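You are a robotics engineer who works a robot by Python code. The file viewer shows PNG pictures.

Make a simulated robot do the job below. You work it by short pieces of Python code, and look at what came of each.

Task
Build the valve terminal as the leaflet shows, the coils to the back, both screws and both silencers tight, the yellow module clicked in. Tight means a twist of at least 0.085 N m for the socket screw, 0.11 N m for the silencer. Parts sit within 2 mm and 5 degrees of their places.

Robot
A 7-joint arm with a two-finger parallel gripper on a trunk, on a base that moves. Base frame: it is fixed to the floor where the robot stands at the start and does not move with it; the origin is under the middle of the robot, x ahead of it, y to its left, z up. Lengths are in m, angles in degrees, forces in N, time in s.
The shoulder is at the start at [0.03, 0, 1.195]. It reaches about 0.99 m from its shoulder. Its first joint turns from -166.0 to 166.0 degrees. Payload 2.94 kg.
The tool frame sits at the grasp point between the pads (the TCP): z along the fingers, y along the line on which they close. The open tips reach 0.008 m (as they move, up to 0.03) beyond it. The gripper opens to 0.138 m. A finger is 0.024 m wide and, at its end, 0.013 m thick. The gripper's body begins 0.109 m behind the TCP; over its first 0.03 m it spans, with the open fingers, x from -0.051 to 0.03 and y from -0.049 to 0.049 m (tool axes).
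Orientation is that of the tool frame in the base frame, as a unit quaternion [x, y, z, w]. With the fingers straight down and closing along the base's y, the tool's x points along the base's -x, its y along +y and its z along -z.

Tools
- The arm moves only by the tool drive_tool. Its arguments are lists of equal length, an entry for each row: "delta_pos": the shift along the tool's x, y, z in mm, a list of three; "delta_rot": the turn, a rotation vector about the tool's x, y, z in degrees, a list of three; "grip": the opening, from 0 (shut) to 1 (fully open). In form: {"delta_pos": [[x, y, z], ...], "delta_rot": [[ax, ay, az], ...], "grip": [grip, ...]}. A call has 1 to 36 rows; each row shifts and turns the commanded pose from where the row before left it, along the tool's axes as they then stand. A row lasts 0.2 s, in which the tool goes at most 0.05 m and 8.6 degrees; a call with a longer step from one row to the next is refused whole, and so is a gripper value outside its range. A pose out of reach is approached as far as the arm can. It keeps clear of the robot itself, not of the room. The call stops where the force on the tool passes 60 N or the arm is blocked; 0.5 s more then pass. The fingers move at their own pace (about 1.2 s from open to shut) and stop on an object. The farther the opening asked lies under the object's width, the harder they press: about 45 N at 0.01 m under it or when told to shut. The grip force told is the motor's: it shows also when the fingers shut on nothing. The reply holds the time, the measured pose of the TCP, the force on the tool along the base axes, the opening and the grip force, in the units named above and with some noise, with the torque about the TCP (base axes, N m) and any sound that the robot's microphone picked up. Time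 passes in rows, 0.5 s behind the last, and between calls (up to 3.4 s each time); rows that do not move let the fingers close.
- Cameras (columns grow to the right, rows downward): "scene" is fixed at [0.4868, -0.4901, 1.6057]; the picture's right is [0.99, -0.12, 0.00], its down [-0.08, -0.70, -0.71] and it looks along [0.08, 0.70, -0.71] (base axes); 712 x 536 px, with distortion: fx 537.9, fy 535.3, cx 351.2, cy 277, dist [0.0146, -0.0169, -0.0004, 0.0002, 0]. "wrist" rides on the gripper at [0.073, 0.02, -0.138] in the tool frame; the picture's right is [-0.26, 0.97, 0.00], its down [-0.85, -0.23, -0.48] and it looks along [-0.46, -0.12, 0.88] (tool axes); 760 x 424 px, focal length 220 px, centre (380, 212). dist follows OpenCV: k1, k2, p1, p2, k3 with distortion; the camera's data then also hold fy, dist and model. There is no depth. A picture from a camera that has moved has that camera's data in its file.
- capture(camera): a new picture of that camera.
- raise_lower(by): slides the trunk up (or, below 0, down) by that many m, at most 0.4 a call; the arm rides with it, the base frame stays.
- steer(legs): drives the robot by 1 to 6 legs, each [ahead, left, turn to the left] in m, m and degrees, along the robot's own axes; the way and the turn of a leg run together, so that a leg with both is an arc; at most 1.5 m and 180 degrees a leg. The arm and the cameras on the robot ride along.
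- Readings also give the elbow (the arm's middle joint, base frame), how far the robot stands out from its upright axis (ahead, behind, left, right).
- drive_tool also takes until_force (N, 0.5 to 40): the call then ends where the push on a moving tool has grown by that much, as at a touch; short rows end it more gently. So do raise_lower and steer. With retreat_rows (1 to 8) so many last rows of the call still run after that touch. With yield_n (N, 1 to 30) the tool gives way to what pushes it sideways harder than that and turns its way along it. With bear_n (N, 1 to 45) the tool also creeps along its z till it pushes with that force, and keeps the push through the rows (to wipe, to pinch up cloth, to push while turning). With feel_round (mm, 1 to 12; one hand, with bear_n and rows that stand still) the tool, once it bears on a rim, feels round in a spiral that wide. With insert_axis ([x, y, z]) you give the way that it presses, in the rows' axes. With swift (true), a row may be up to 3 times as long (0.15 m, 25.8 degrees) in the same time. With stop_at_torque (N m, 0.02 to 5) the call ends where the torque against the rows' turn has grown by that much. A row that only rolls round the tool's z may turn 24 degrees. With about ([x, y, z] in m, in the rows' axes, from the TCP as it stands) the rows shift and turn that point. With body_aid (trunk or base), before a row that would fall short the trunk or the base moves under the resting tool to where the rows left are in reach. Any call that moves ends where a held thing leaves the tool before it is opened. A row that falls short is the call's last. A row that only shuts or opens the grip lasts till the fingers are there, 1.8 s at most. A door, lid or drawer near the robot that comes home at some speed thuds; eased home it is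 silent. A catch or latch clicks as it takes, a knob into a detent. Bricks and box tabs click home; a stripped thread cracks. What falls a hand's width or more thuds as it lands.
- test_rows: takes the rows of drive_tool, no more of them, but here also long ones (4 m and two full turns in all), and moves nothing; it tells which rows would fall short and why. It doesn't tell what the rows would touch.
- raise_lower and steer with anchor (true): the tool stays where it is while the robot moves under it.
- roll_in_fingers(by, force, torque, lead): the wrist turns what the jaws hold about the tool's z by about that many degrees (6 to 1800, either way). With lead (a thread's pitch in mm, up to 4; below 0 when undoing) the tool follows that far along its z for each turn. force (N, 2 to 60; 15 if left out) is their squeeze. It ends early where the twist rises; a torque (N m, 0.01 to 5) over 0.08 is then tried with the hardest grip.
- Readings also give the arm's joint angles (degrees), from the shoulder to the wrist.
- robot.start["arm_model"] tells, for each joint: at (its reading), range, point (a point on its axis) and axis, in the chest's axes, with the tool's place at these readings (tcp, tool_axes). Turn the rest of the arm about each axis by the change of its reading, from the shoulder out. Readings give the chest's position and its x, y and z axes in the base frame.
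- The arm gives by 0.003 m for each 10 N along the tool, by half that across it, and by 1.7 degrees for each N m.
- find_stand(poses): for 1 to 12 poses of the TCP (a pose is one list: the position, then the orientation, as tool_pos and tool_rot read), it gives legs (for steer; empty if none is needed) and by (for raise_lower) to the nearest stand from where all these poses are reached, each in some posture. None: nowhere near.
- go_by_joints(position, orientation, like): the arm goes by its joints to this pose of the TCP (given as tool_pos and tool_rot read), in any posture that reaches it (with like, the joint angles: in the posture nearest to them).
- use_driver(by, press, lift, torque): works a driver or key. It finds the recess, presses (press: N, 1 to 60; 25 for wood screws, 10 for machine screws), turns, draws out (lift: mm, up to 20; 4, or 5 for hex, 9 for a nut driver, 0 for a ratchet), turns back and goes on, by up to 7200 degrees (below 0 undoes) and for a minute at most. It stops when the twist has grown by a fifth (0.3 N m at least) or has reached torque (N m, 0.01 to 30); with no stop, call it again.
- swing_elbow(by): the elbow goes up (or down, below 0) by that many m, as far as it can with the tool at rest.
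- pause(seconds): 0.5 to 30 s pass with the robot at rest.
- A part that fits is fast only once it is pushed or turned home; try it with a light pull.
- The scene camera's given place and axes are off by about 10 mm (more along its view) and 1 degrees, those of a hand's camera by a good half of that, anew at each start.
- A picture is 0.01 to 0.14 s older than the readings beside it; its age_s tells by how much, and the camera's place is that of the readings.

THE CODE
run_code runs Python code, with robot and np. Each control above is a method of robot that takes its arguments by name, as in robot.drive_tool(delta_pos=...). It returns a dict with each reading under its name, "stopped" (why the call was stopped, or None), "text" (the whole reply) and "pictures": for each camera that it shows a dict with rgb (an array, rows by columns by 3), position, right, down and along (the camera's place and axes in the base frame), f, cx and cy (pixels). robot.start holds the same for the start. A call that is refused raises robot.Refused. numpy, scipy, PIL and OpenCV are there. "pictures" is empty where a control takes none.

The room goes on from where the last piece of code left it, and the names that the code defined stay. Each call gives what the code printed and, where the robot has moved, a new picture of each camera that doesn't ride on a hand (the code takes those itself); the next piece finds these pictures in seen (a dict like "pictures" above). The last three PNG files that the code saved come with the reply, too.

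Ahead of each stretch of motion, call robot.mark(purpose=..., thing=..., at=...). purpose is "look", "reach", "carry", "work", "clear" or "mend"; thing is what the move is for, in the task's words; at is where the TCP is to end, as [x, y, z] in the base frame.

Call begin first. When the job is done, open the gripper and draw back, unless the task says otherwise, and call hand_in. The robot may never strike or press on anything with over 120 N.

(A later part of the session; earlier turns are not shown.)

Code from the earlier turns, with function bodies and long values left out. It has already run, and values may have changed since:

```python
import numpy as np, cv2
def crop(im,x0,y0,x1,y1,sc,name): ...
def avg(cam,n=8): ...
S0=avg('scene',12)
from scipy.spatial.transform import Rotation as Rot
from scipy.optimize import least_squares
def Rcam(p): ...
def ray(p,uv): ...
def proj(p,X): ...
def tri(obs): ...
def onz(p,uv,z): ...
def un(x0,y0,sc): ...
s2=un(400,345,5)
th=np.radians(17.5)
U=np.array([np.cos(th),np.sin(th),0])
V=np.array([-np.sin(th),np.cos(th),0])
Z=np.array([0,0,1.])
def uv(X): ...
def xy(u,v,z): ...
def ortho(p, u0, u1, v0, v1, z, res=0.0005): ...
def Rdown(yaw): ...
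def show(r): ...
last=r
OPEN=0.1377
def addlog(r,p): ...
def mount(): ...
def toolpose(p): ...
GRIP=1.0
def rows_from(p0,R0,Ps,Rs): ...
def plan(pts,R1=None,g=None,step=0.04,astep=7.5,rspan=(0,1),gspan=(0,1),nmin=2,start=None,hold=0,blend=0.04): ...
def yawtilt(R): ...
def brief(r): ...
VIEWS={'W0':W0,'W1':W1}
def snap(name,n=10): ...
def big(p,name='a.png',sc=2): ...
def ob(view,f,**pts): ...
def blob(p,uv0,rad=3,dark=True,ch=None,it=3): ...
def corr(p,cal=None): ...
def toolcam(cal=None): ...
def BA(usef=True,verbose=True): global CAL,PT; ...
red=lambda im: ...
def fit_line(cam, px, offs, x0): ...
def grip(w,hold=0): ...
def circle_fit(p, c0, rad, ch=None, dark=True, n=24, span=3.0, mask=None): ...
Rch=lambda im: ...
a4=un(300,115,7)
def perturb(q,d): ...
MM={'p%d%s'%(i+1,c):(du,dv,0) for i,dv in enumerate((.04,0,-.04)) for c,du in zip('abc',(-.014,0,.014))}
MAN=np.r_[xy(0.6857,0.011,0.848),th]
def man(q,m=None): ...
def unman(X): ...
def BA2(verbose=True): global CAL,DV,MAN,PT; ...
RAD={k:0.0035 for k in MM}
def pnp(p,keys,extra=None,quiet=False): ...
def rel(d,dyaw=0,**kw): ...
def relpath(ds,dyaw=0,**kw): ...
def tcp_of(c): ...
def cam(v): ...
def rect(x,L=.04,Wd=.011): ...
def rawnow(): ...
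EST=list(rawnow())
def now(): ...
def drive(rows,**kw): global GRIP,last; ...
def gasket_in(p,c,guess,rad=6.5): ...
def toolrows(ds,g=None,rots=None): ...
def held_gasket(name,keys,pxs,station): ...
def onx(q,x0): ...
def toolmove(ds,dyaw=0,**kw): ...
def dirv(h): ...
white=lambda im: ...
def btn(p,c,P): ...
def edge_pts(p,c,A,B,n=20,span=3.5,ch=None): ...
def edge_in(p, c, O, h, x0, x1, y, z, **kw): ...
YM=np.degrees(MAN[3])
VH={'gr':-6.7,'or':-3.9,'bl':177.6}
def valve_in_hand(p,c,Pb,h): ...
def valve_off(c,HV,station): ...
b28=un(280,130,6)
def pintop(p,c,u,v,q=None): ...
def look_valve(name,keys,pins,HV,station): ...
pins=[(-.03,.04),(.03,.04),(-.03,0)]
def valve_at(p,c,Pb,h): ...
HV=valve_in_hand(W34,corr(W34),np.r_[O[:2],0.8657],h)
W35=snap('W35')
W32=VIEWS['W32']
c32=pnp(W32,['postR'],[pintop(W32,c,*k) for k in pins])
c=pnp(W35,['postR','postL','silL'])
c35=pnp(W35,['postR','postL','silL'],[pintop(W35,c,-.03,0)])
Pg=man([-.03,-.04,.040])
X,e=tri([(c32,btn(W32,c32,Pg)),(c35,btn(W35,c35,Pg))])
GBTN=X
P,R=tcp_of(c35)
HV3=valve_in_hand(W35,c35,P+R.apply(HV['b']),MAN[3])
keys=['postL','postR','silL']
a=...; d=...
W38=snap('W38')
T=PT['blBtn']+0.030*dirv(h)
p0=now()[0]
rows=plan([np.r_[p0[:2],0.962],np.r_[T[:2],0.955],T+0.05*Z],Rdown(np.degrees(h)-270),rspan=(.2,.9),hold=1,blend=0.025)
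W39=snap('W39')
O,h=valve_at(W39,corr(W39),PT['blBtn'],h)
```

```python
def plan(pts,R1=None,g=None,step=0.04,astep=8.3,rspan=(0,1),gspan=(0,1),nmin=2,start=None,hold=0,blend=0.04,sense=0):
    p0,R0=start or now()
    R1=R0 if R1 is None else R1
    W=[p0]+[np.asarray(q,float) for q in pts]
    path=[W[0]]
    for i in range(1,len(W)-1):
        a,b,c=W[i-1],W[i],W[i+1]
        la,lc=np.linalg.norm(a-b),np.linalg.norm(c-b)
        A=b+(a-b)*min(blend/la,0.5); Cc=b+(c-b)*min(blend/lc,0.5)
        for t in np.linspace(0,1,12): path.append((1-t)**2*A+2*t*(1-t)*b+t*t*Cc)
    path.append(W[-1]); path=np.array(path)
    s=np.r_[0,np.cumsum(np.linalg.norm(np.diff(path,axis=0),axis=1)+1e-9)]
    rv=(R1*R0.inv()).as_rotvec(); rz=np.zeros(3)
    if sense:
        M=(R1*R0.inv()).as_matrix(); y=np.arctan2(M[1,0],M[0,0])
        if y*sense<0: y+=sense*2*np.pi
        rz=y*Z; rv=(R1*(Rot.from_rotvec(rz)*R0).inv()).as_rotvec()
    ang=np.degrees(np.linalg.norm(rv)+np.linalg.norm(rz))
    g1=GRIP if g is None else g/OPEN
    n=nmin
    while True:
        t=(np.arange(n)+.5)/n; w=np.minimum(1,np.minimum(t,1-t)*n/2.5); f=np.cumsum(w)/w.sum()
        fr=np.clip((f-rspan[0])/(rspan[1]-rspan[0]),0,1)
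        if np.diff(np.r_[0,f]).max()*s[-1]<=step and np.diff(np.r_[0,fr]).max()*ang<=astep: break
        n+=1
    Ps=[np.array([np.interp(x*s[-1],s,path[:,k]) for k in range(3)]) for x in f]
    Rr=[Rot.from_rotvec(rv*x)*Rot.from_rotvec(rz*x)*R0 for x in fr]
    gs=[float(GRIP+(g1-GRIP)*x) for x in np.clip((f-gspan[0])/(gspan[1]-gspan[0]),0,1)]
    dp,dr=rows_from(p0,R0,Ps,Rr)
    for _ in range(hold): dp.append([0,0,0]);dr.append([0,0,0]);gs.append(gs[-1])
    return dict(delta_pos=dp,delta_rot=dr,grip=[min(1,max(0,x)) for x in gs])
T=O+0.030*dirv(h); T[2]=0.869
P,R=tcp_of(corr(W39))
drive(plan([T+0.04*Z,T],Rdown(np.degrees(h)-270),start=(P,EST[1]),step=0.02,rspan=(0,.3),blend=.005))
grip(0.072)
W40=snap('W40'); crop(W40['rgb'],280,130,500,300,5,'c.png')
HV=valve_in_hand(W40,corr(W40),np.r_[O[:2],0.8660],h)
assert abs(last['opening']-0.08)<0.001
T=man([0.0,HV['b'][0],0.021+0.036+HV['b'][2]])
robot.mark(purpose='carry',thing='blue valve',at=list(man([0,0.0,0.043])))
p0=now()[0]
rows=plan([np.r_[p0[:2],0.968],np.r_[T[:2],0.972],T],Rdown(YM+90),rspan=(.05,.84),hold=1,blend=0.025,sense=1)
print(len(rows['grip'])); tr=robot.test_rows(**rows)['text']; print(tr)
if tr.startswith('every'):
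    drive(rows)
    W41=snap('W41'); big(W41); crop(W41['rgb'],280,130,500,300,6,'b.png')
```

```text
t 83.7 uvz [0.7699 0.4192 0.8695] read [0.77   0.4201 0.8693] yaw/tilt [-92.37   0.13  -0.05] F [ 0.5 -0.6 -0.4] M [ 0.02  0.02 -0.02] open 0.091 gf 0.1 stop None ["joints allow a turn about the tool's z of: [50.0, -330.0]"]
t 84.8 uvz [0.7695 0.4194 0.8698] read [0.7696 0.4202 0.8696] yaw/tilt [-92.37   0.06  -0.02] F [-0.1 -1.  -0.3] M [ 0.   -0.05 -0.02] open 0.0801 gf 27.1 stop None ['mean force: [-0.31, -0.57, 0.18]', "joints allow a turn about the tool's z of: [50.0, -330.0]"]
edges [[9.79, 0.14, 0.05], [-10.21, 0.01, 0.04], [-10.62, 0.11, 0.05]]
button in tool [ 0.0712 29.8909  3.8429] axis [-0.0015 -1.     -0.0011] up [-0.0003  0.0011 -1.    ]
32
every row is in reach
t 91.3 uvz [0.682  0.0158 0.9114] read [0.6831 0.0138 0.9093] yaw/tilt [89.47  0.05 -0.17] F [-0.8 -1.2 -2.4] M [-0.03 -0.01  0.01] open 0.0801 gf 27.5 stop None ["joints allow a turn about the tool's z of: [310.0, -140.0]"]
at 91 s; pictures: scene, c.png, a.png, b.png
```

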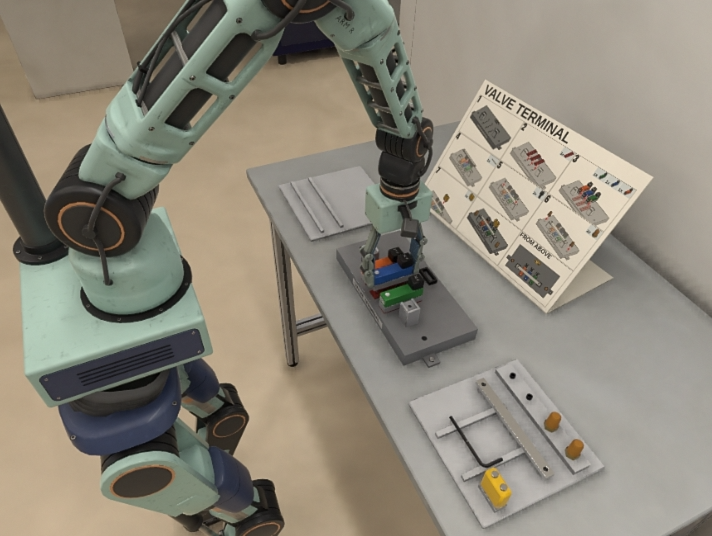

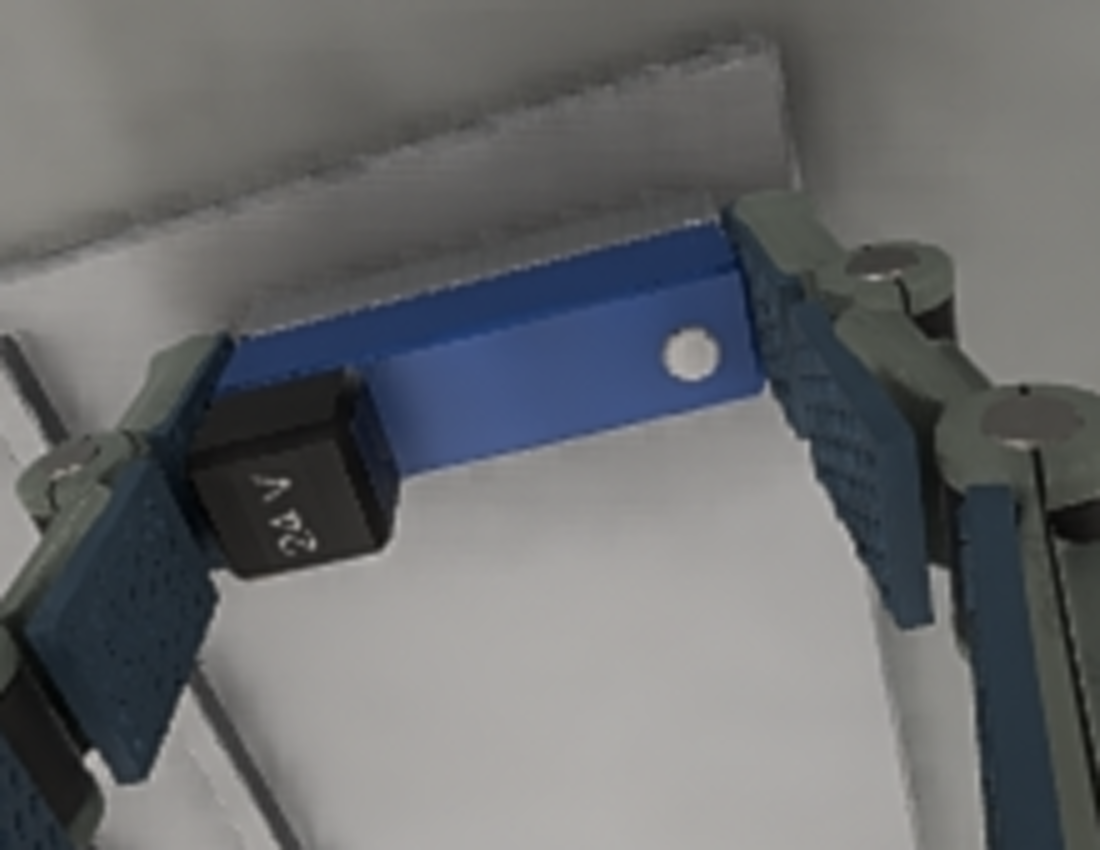

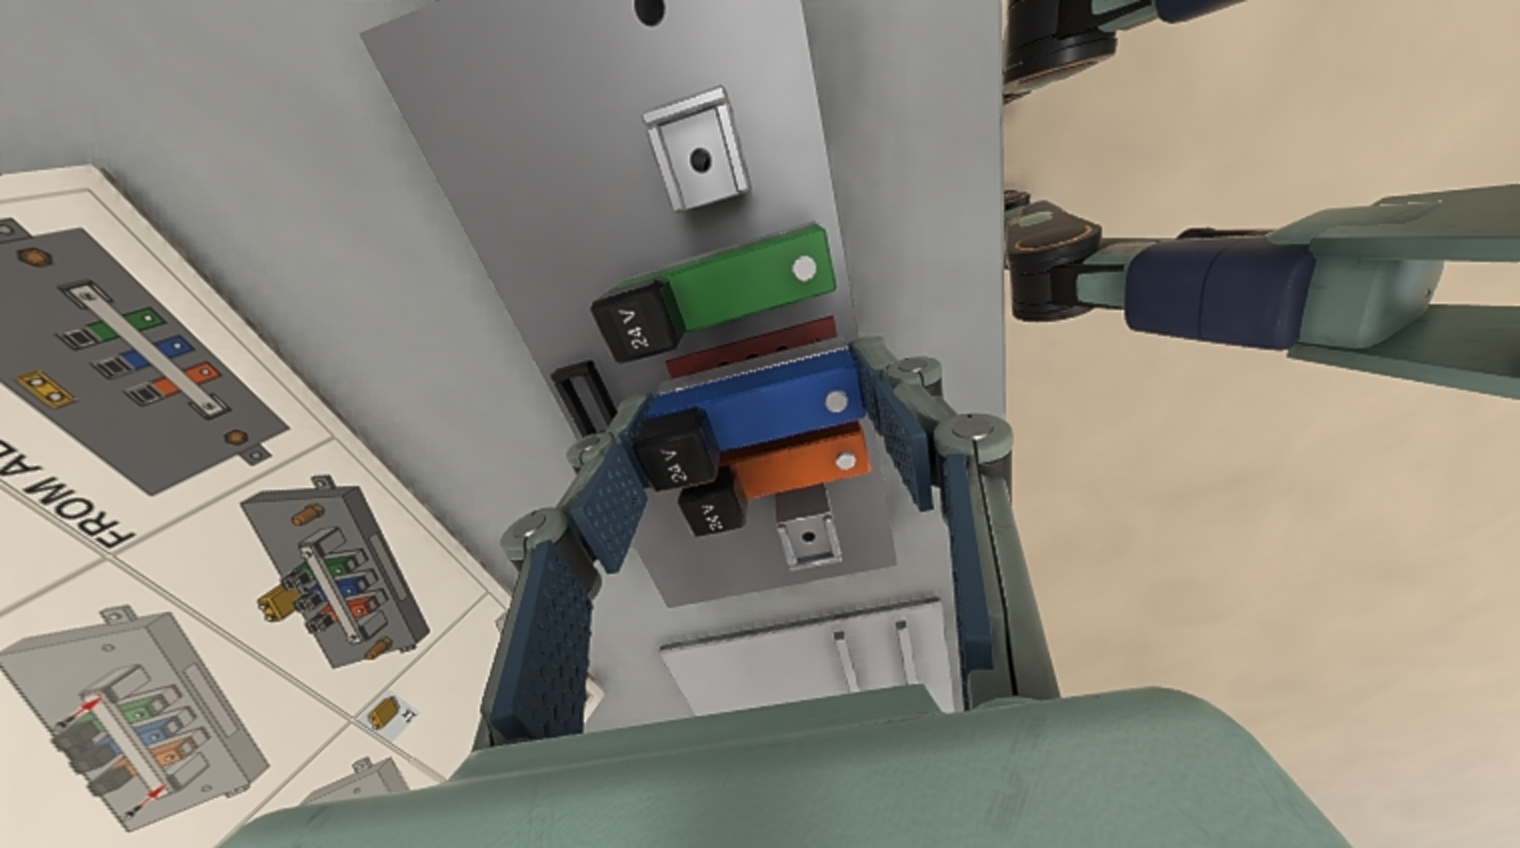

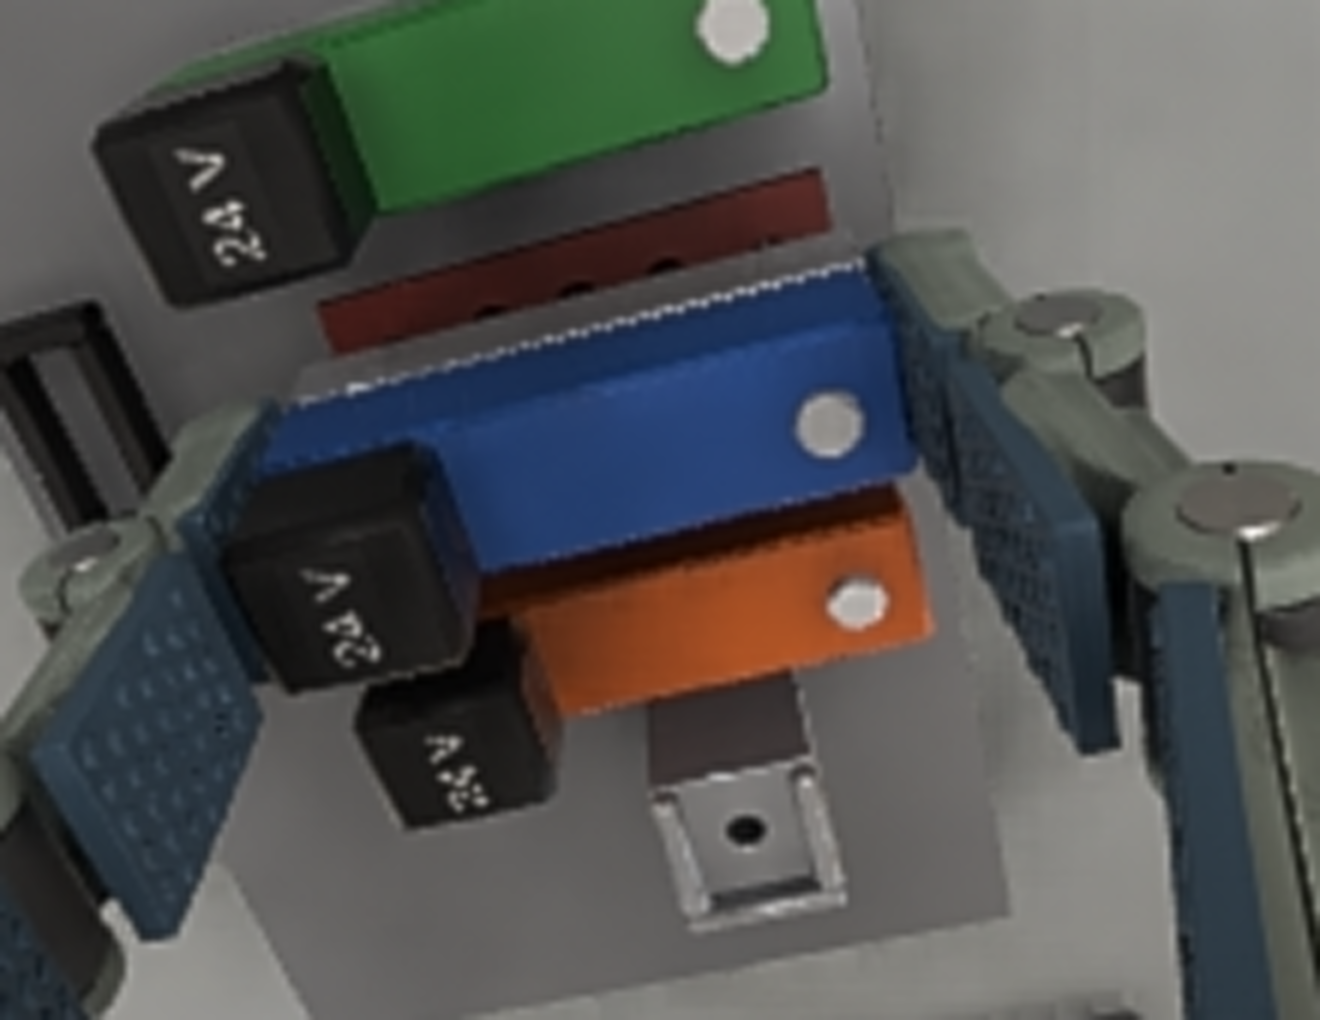

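```python
c38=pnp(W38,keys)
def pnp2(p,keys,extra=None,quiet=False):
    c=pnp(p,keys,quiet=True)
    ex=[]
    for k in keys:
        P=man(MM[k]); q=proj(c,P)[0]; r_=np.linalg.norm(proj(c,P+RAD[k]*U)[0]-q)*.5+np.linalg.norm(proj(c,P+RAD[k]*V)[0]-q)*.5
        ex.append((P,circle_fit(p,q,r_,span=2)[0],.12))
    return pnp(p,keys,ex+(extra(c) if extra else []),quiet)
c41=pnp2(W41,['postL','postR'],lambda c:[(GBTN,btn(W41,c,GBTN),.2)])
X,e=tri([(c32,btn(W32,c32,Pg)),(c35,btn(W35,c35,Pg)),(c41,btn(W41,c41,Pg))]); print('green button',unman(X)*1e3,e); GBTN=X
Po=man([-.03,.04,.040]); X,e=tri([(c38,btn(W38,c38,Po)),(c41,btn(W41,c41,Po))]); print('orange button',unman(X)*1e3,e); OBTN=X
P,R=tcp_of(c41); HV4=valve_in_hand(W41,c41,P+R.apply(HV['b']),MAN[3]); print(HV4['q']-HV['q']); HV4['up']=HV['up']
valve_off(c41,HV,0.0); d,a=valve_off(c41,HV4,0.0)
print('bottom edge',edge_in(W41,c41,man([0,0,0])+d[1]*1e-3*V,MAN[3],-.025,.03,-.011,d[2]*1e-3,span=2))
print('gasket edge',edge_in(W41,c41,man([0,0,0]),MAN[3],-.03,.03,-.011,0.0,span=2))
```

```text
pnp d [0.18 2.01 0.01] [0.04 0.07 0.06] res [0.07 0.01 0.07]
pnp d [ 0.39  0.04 -0.49] [-0.05 -0.01  0.07] res [0.02 0.23 0.06 0.11 0.23]
green button [-30.2913 -40.5864  39.5358] [np.float64(0.13558262394674064), np.float64(0.07349427739976855), np.float64(0.05685678873332847)]
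orange button [-30.3268  40.4155  39.5759] [np.float64(0.24424828131596238), np.float64(0.21007070143958148)]
edges [[10.37, -0.14, 0.05], [-11.51, -0.02, 0.06], [-10.21, -0.09, 0.03]]
button in tool [ 0.2545 29.9211  3.8435] axis [-0.0003 -1.      0.0011] up [ 0.0038 -0.0011 -1.    ]
[-0.0048 -0.2373]
valve foot offset [-0.4483  3.5942 20.1182] yaw -0.011014593645539063 TCP [-0.6408  3.7828 59.9264] [89.536   0.0599 -0.2196]
valve foot offset [-0.4789  3.3733 20.052 ] yaw -0.08281080081483383 TCP [-0.6408  3.7828 59.9264] [89.536   0.0599 -0.2196]
bottom edge [-10.973   -0.0956   0.0363]
gasket edge [-10.9727   0.3875   0.0251]
at 91 s; pictures: none, as the robot has not moved
```

```python
drive(rel([0.6,-3.7,-3.0],0.05,step=0.004,hold=1))
def look_valve2(name,HV):
    p=snap(name); c=pnp2(p,['postL','postR'],lambda c:[(GBTN,btn(p,c,GBTN),.15),(OBTN,btn(p,c,OBTN),.15)]); crop(p['rgb'],280,130,500,300,6,'b.png')
    print('button moved',(blob(p,HV['q'],7.5,dark=False)-HV['q']).round(2))
    return valve_off(c,HV,0)
d,a=look_valve2('W42',HV4); d[1]+=0.35; d[0]-=0.15
if np.hypot(*d[:2])<1.2:
    drive(relpath([[-.7*d[0],-.7*d[1],-1.2],[-.7*d[0],-.7*d[1],-d[2]+2.3]],-a*.7,step=0.003,rspan=(0,.2),blend=0.001),until_force=6)
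    d,a=look_valve2('W43',HV4)
```

```text
t 92.0 uvz [0.683  0.0121 0.9091] read [0.6834 0.0105 0.9078] yaw/tilt [89.48  0.13 -0.19] F [-0.  -1.1 -0.4] M [0.02 0.03 0.03] open 0.0801 gf 27.3 stop None ["joints allow a turn about the tool's z of: [320.0, -140.0]"]
pnp d [ 0.52 -0.23 -0.43] [-0.05 -0.    0.04] res [0.05 0.06 0.09 0.05 0.08 0.2 ]
button moved [ 0.09 -0.06]
valve foot offset [ 0.7828 -0.567  17.8244] yaw -0.0989956092074628 TCP [ 0.5688 -0.1467 57.6984] [89.5195  0.1347 -0.2355]
t 94.4 uvz [0.6814 0.0112 0.8947] read [0.6837 0.0105 0.8949] yaw/tilt [89.91 -0.17  0.28] F [-0.2 -0.2  0.3] M [-0.01  0.08  0.01] open 0.0801 gf 26.6 stop stopped in row 8: the force on the tool changed by as much as was asked; the commanded pose now lies on the row's line, as far along as the tool got ["joints allow a turn about the tool's z of: [320.0, -140.0]", "stopped in row 8: the force on the tool changed by as much as was asked; the commanded pose now lies on the row's line, as far along as the tool got"]
pnp d [1.23 0.85 0.13] [-0.02 -0.01 -0.01] res [0.04 0.08 0.1  0.07 0.1  0.28]
button moved [ 0.17 -0.29]
valve foot offset [-0.2011 -0.0794  4.002 ] yaw 0.2839418637845404 TCP [-0.2096  0.0021 43.8787] [89.9018 -0.1598  0.2521]
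at 94 s; pictures: scene, b.png
```

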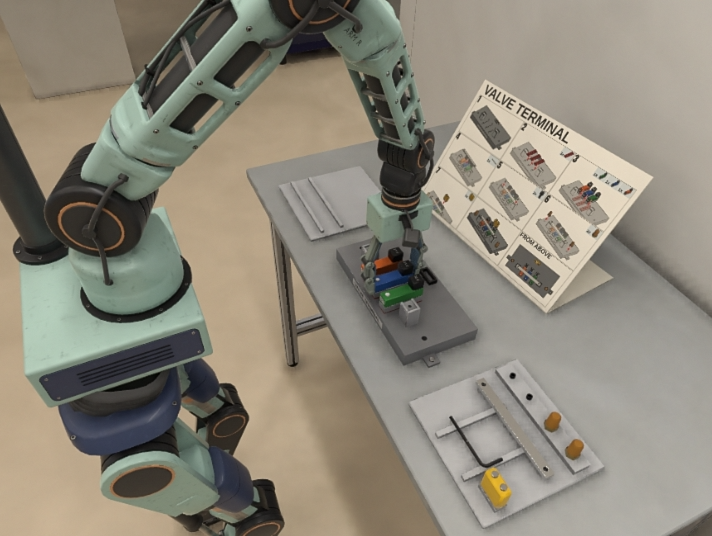

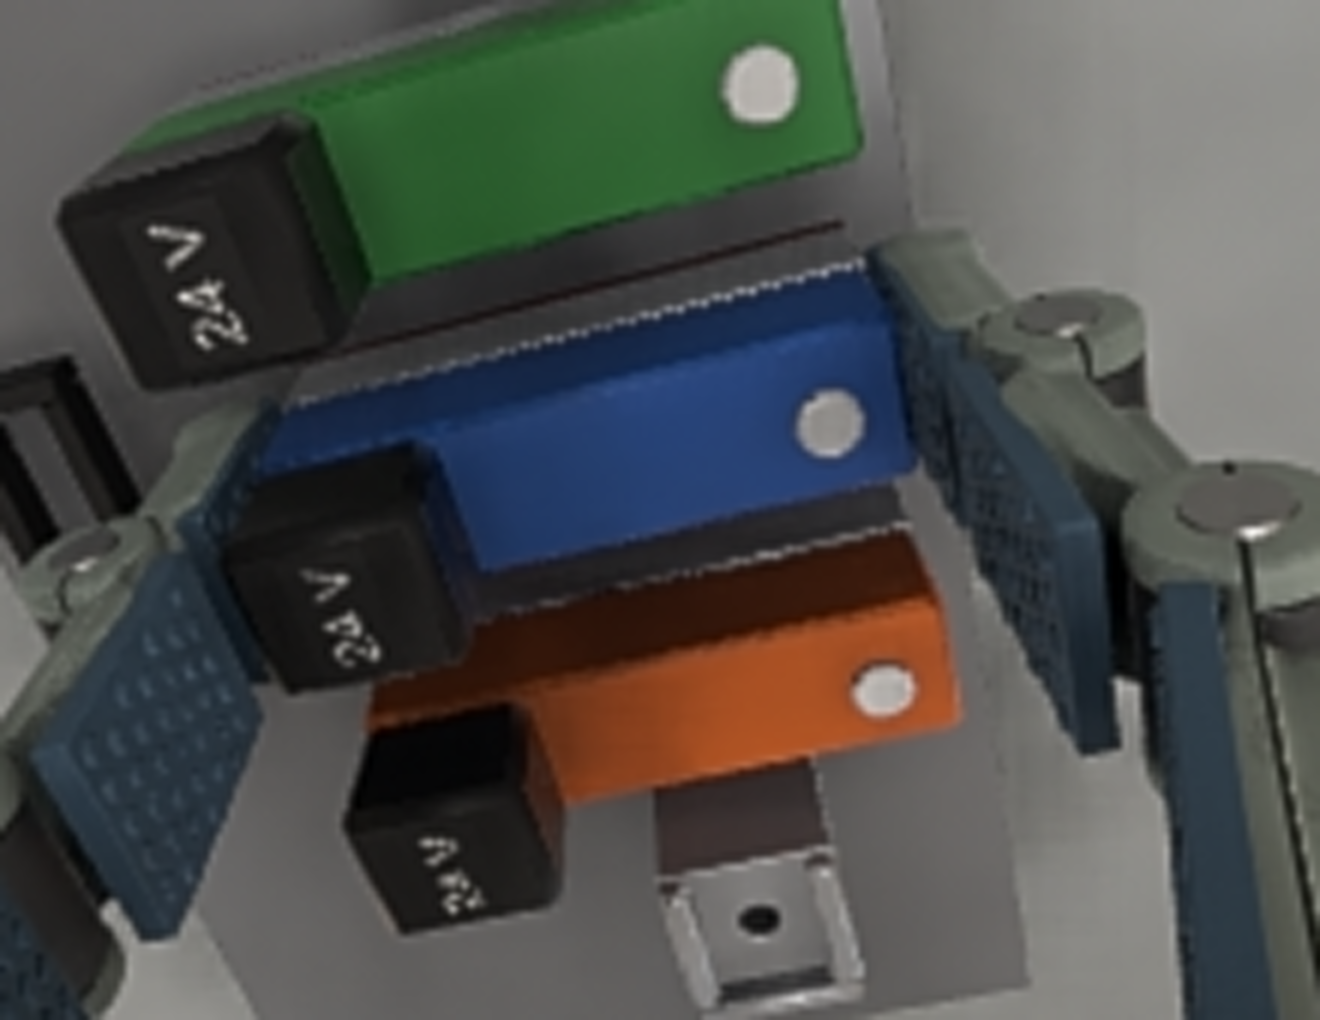

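```python
p=VIEWS['W43']; c43=pnp2(p,['postL','postR'],lambda c:[(GBTN,btn(p,c,GBTN),.15),(OBTN,btn(p,c,OBTN),.15)])
print('coil foot',[ (unman(onz(c43,b28(*q),MAN[2]+.0365))*1e3).round(1) for q in [(372,278),(324,132),(482,568),(447,462)]])
print('coil top',[ (unman(onz(c43,b28(*q),MAN[2]+.057))*1e3).round(1) for q in [(335,335),(275,135),(62,215),(145,385)]])
print('coil foot W32',[ (unman(onz(c32,b28(*q),MAN[2]+.0365))*1e3).round(1) for q in [(713,383)]],[ (unman(onz(c32,b28(*q),MAN[2]+.057))*1e3).round(1) for q in [(712,450),(748,590)]])
tc=toolcam()
print('finger outline',[onx(a4(*q),0.012) for q in [(620,455),(722,442),(735,480),(745,515)]])
print('pocket R',[edge_in(W41,c41,man([-.006,-.08,.0365]),MAN[3]+np.pi/2,-.006,.009,y,0,span=1.5) for y in(.0085,-.0085)],edge_in(W41,c41,man([-.006,-.08,.0365]),MAN[3],-.006,.006,-.0107,0,span=1.5))
crop(W41['rgb'],310,35,390,115,12,'a.png')
crop(VIEWS['W23']['rgb'],0,110,290,350,5,'b.png')
crop(W41['rgb'],0,220,240,424,6,'c.png')
print([ (unman(PT[k])*1e3).round(1) for k in ('bar1','bar2','scr1','scr2')])
```

```text
pnp d [1.23 0.85 0.13] [-0.02 -0.01 -0.01] res [0.04 0.08 0.1  0.07 0.1  0.28]
coil foot [array([ 16.6, -30.3,  36.5]), array([ 16.1, -47.2,  36.5]), array([16. , 10. , 36.5]), array([15.6, -5.7, 36.5])]
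coil top [array([ 16.8, -31.5,  57. ]), array([ 15.3, -51.6,  57. ]), array([ 37.7, -49.7,  57. ]), array([ 37.4, -31.3,  57. ])]
coil foot W32 [array([ 17.7, -30.6,  36.5])] [array([ 16.5, -29. ,  57. ]), array([ 16.6, -46.7,  57. ])]
finger outline [array([12. , 12.2, 28.4]), array([12. , 23.6, 24.3]), array([12. , 23.9, 12.5]), array([12. , 23.9,  2.9])]
pocket R [array([ 8.2076, -0.0434,  0.0318]), array([-8.8809,  0.8072,  0.0693])] [-11.2972  -0.0323   0.    ]
[array([  44.9, -249.9,   -6. ]), array([  44.9, -410. ,   -6.1]), array([  99.9, -254.8,   -6.6]), array([  99.8, -300. ,   -6.7])]
at 94 s; pictures: a.png, b.png, c.png
```

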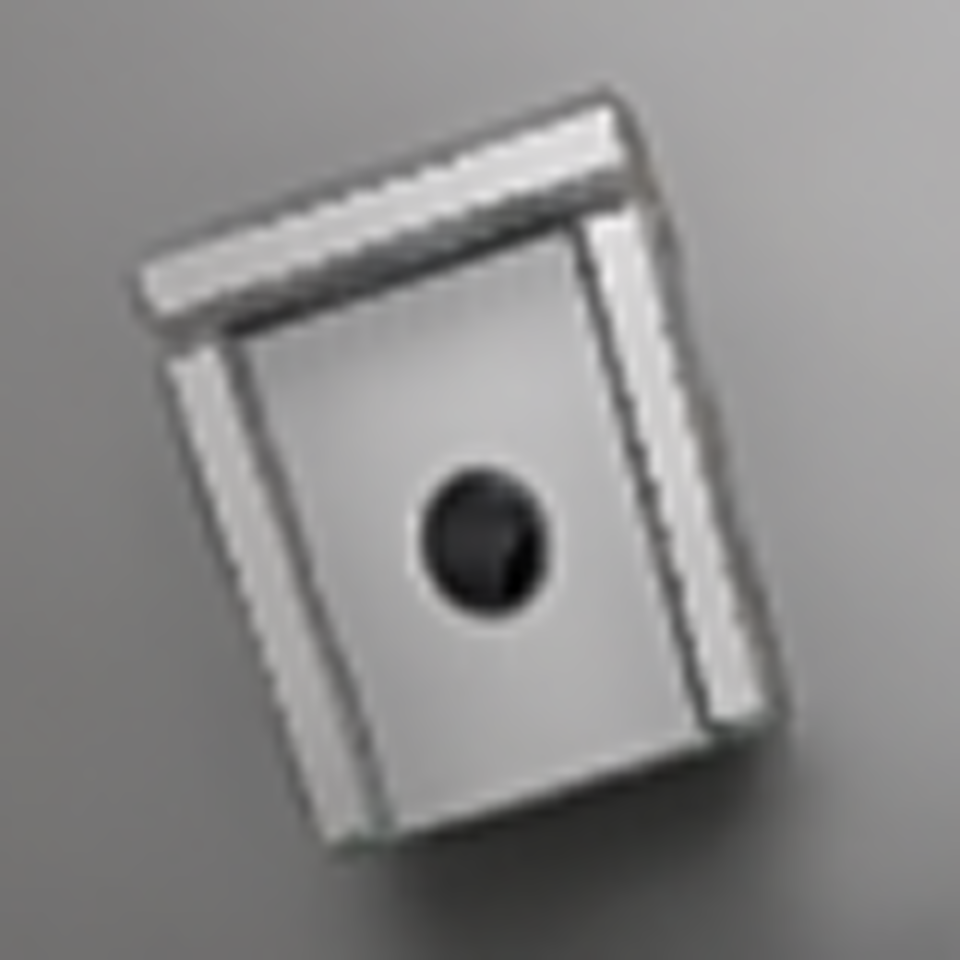

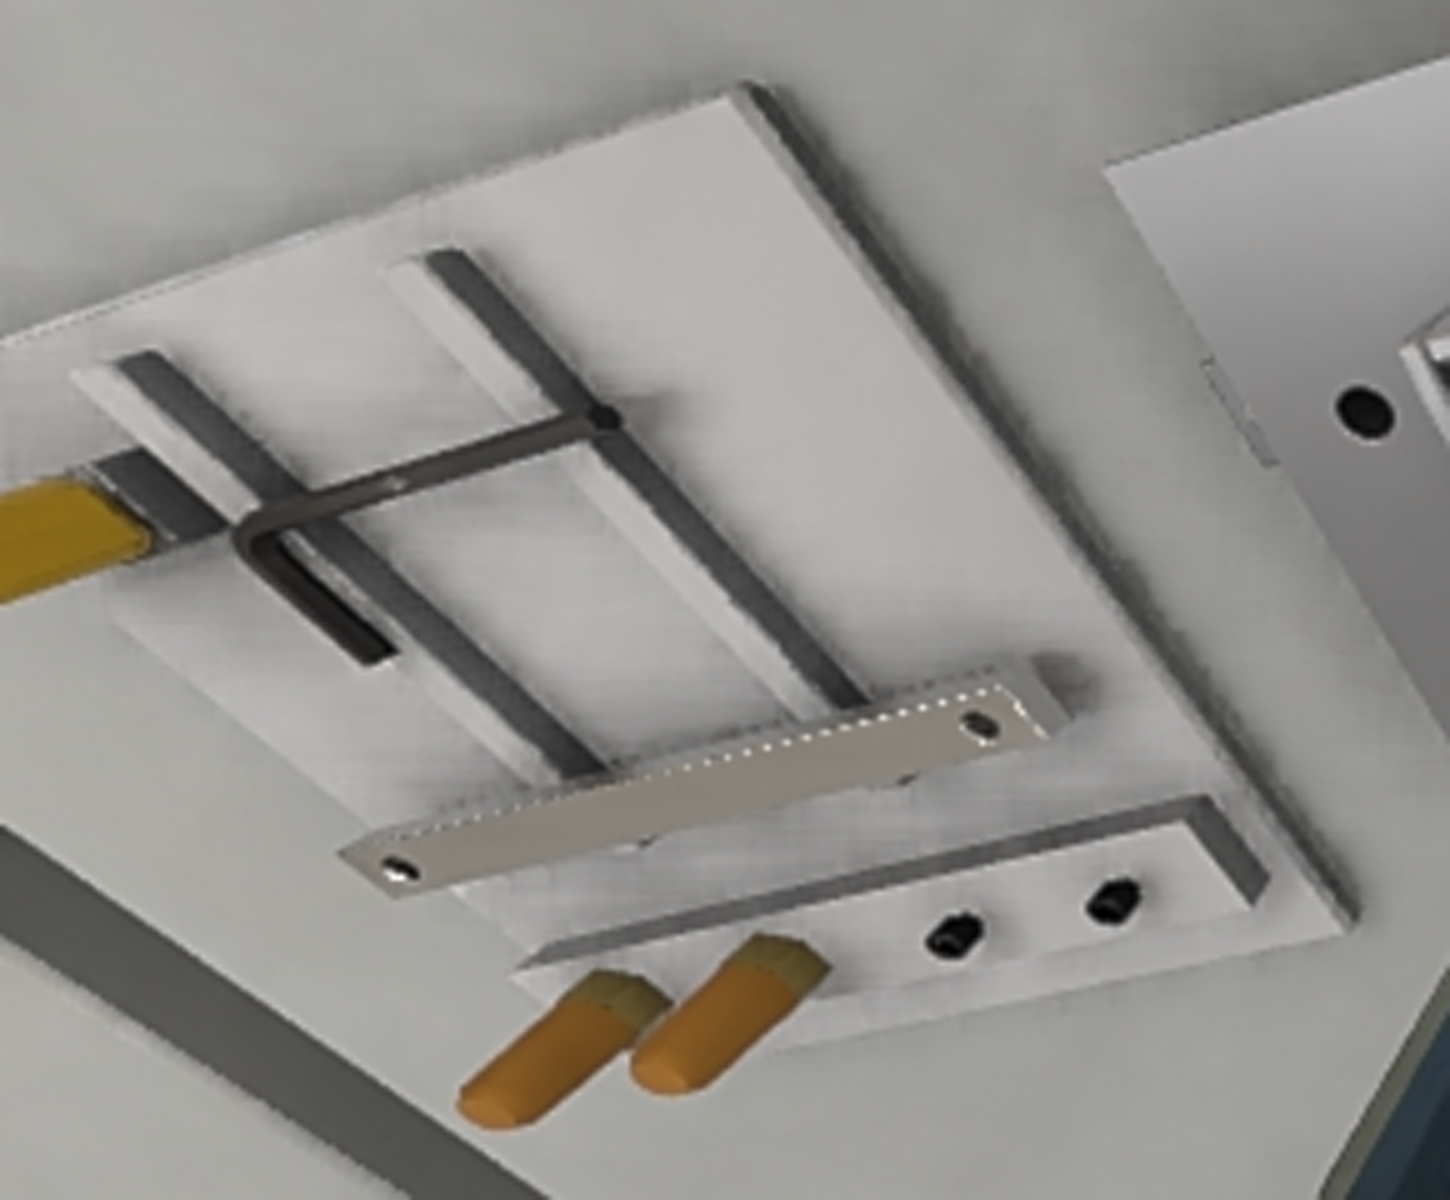

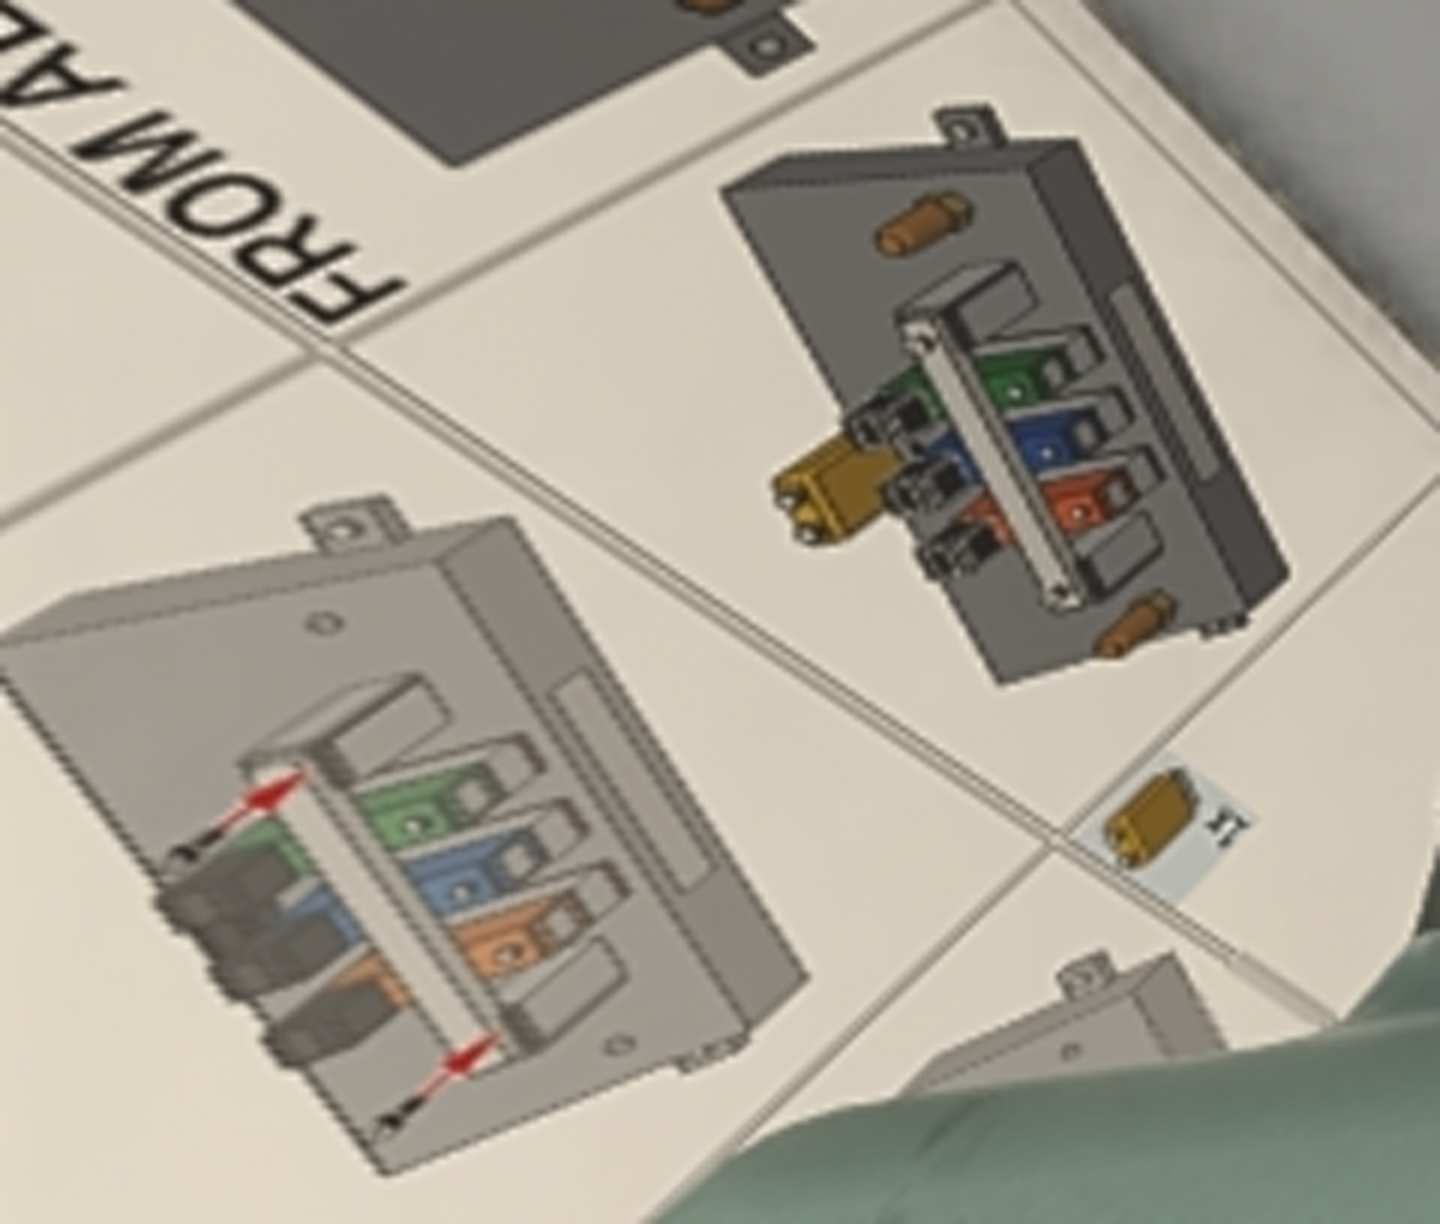

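```python
robot.mark(purpose='clear',thing='blue valve',at=list(now()[0]))
drive(toolrows([[0,0,0]],0.090))
W44=snap('W44')
T=man([0.045,-0.310,-0.006+0.0245])
robot.mark(purpose='reach',thing='clamp bar',at=list(T))
p0=now()[0]
rows=plan([np.r_[p0[:2],0.97],np.r_[T[:2],0.96],T+0.03*Z],Rdown(YM+90),g=0.028,rspan=(.2,.9),gspan=(.16,.85),hold=1,blend=0.025)
drive(rows); W45=snap('W45'); big(W45); crop(W45['rgb'],220,30,500,300,5,'b.png')
```

```text
t 94.9 uvz [0.6814 0.0112 0.8946] read [0.6836 0.0105 0.8948] yaw/tilt [89.92 -0.19  0.27] F [-0.5 -0.   0.2] M [ 0.02 -0.01  0.  ] open 0.0902 gf 0.1 stop None ['mean force: [0.21, 0.32, -0.01]', "joints allow a turn about the tool's z of: [320.0, -140.0]"]
t 98.1 uvz [ 0.7256 -0.2961  0.8992] read [ 0.7266 -0.2984  0.8992] yaw/tilt [89.77  0.08  0.12] F [ 0.1  0.5 -0.7] M [ 0.02 -0.01  0.01] open 0.0286 gf 0.1 stop None ["joints allow a turn about the tool's z of: [330.0, -90.0]"]
at 98 s; pictures: scene, a.png, b.png
```

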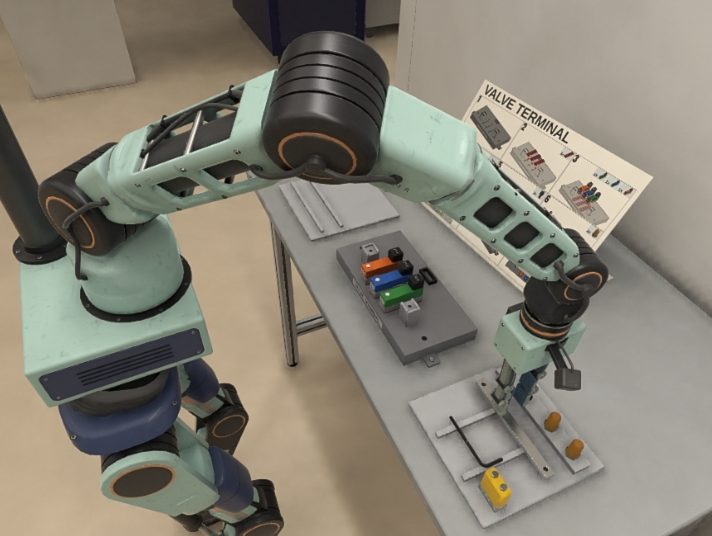

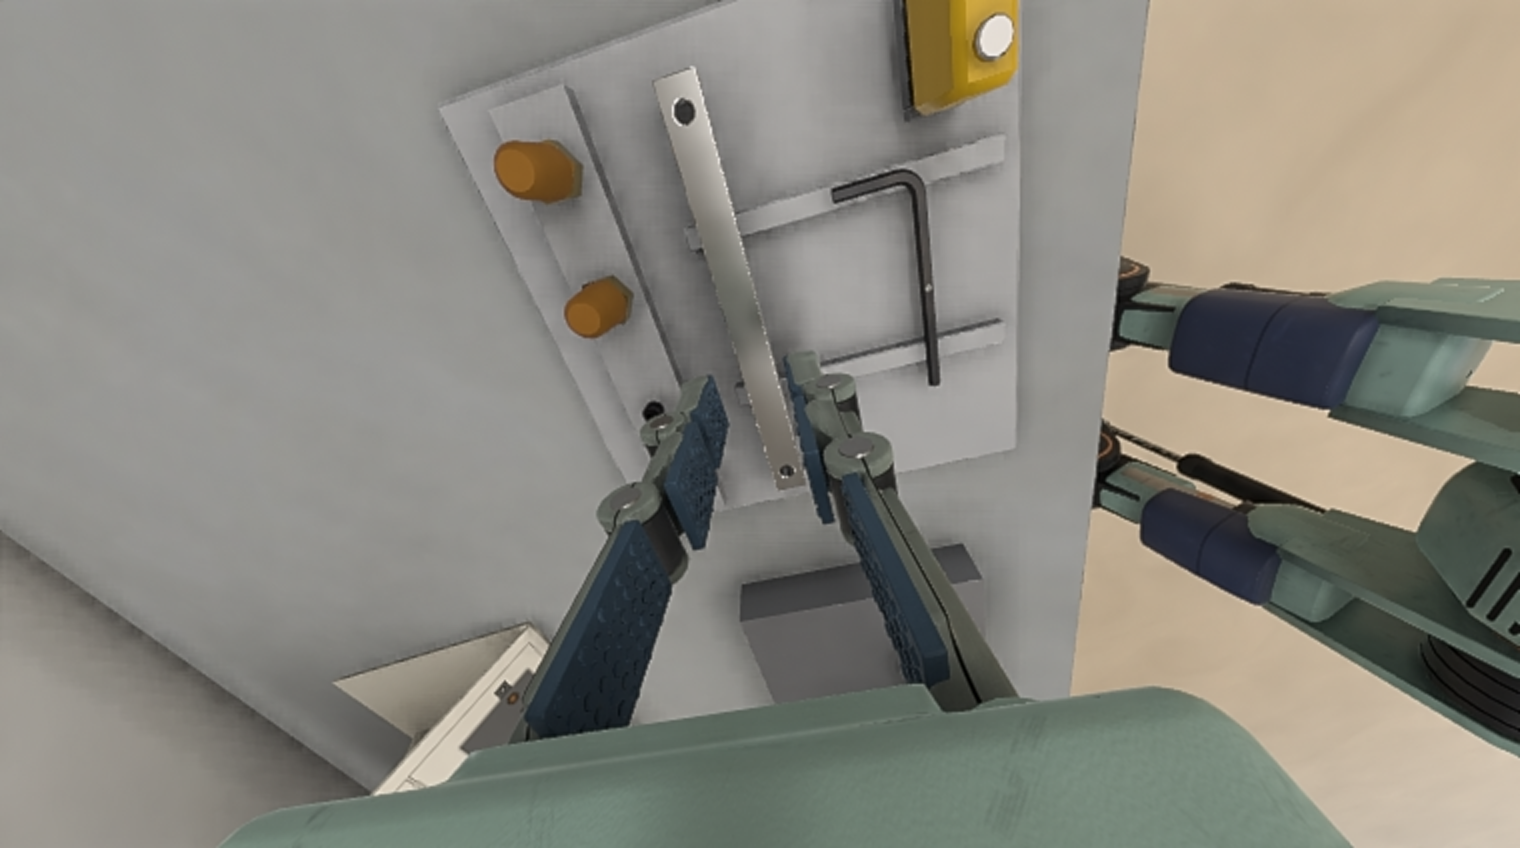

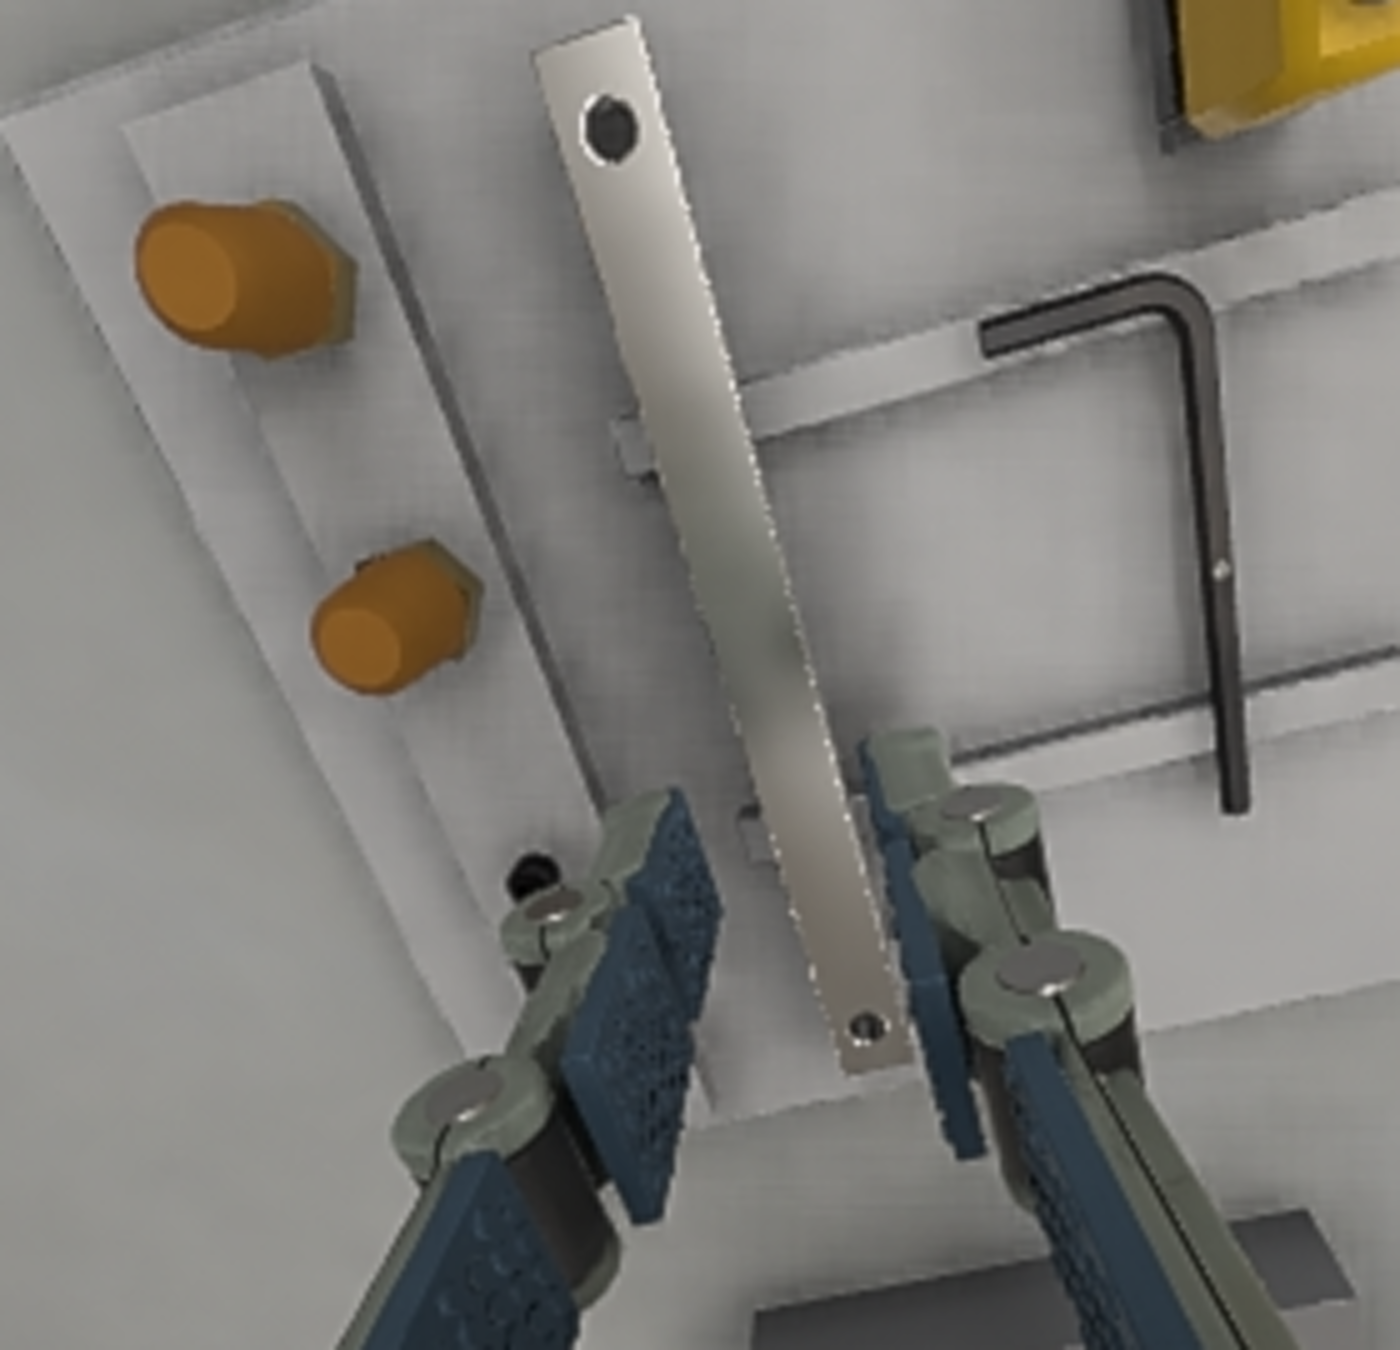

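```python
a45=un(220,30,5); a23=un(0,110,5); c=corr(W45)
BARM=np.array([[.09,.008,0],[.09,-.008,0],[-.09,.008,0],[-.09,-.008,0],[.08,0,0],[-.08,0,0]])  # x toward -v, y toward +u
def fit_pts(c,M,px,x0):
    s=least_squares(lambda x:(proj(c,x[:3]+Rot.from_euler('z',x[3]).apply(M))-px).ravel(),x0,x_scale=.001); return s.x,s.fun.round(2)
px=[a45(*q) for q in [(532,55),(637,14),(846,1077),(914,1060),(610,130),(866,1028)]]
BAR,e=fit_pts(c,BARM,px,np.r_[man([.045,-.33,-.006]),MAN[3]-np.pi/2]); print(unman(BAR[:3])*1e3,np.degrees(BAR[3]-MAN[3])+90,e)
print([ (unman(onz(c,q,BAR[2]))*1e3).round(1) for q in px])
P,R=tcp_of(c); print('bar in tool',R.inv().apply(BAR[:3]-P)*1e3)
p=VIEWS['W23']; c23=pnp(p,['postL','postR','silR'])
def onplane(c,q,P,n): o,d=ray(c,q); return o+d*((P-o)@n)/(d@n)
Vm=dirv(MAN[3]+np.pi/2); Um=dirv(MAN[3])
print([ (unman(onplane(c23,a23(*q),man([0,-.24,0]),Vm))*1e3).round(1) for q in [(1000,686),(1047,738),(1032,660),(1076,718)]])
cS=corr(S0); print([ (unman(onplane(cS,s2(*q),man([0,-.42,0]),Vm))*1e3).round(1) for q in [(762,630),(722,650),(765,652),(727,669)]])
crop(p['rgb'],170,225,240,270,16,'a.png')
```

```text
[  43.492  -329.849    -4.7997] -0.0125202293714608 [-0.42  0.27  0.54  0.93 -0.71 -0.31  0.37 -0.04 -0.2  -1.28  0.44  0.39]
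[array([  51.1, -419.9,   -4.8]), array([  35.7, -420.4,   -4.8]), array([  50.9, -239.3,   -4.8]), array([  35.9, -239.9,   -4.8]), array([  43.6, -409.1,   -4.8]), array([  43.8, -250.4,   -4.8])]
bar in tool [22.1889  1.245  53.007 ]
pnp d [-0.14  0.15  0.74] [-0.04 -0.03  0.01] res [0.01 0.05 0.06]
[array([  37.6, -240. ,   -6.7]), array([  52.8, -240. ,   -7.4]), array([  37.7, -240. ,  -16.2]), array([  54. , -240. ,  -15.7])]
[array([  44.3, -420. ,    7.6]), array([  30.2, -420. ,    7. ]), array([  53.3, -420. ,  -14.7]), array([  38.9, -420. ,  -13.2])]
at 98 s; pictures: a.png
```

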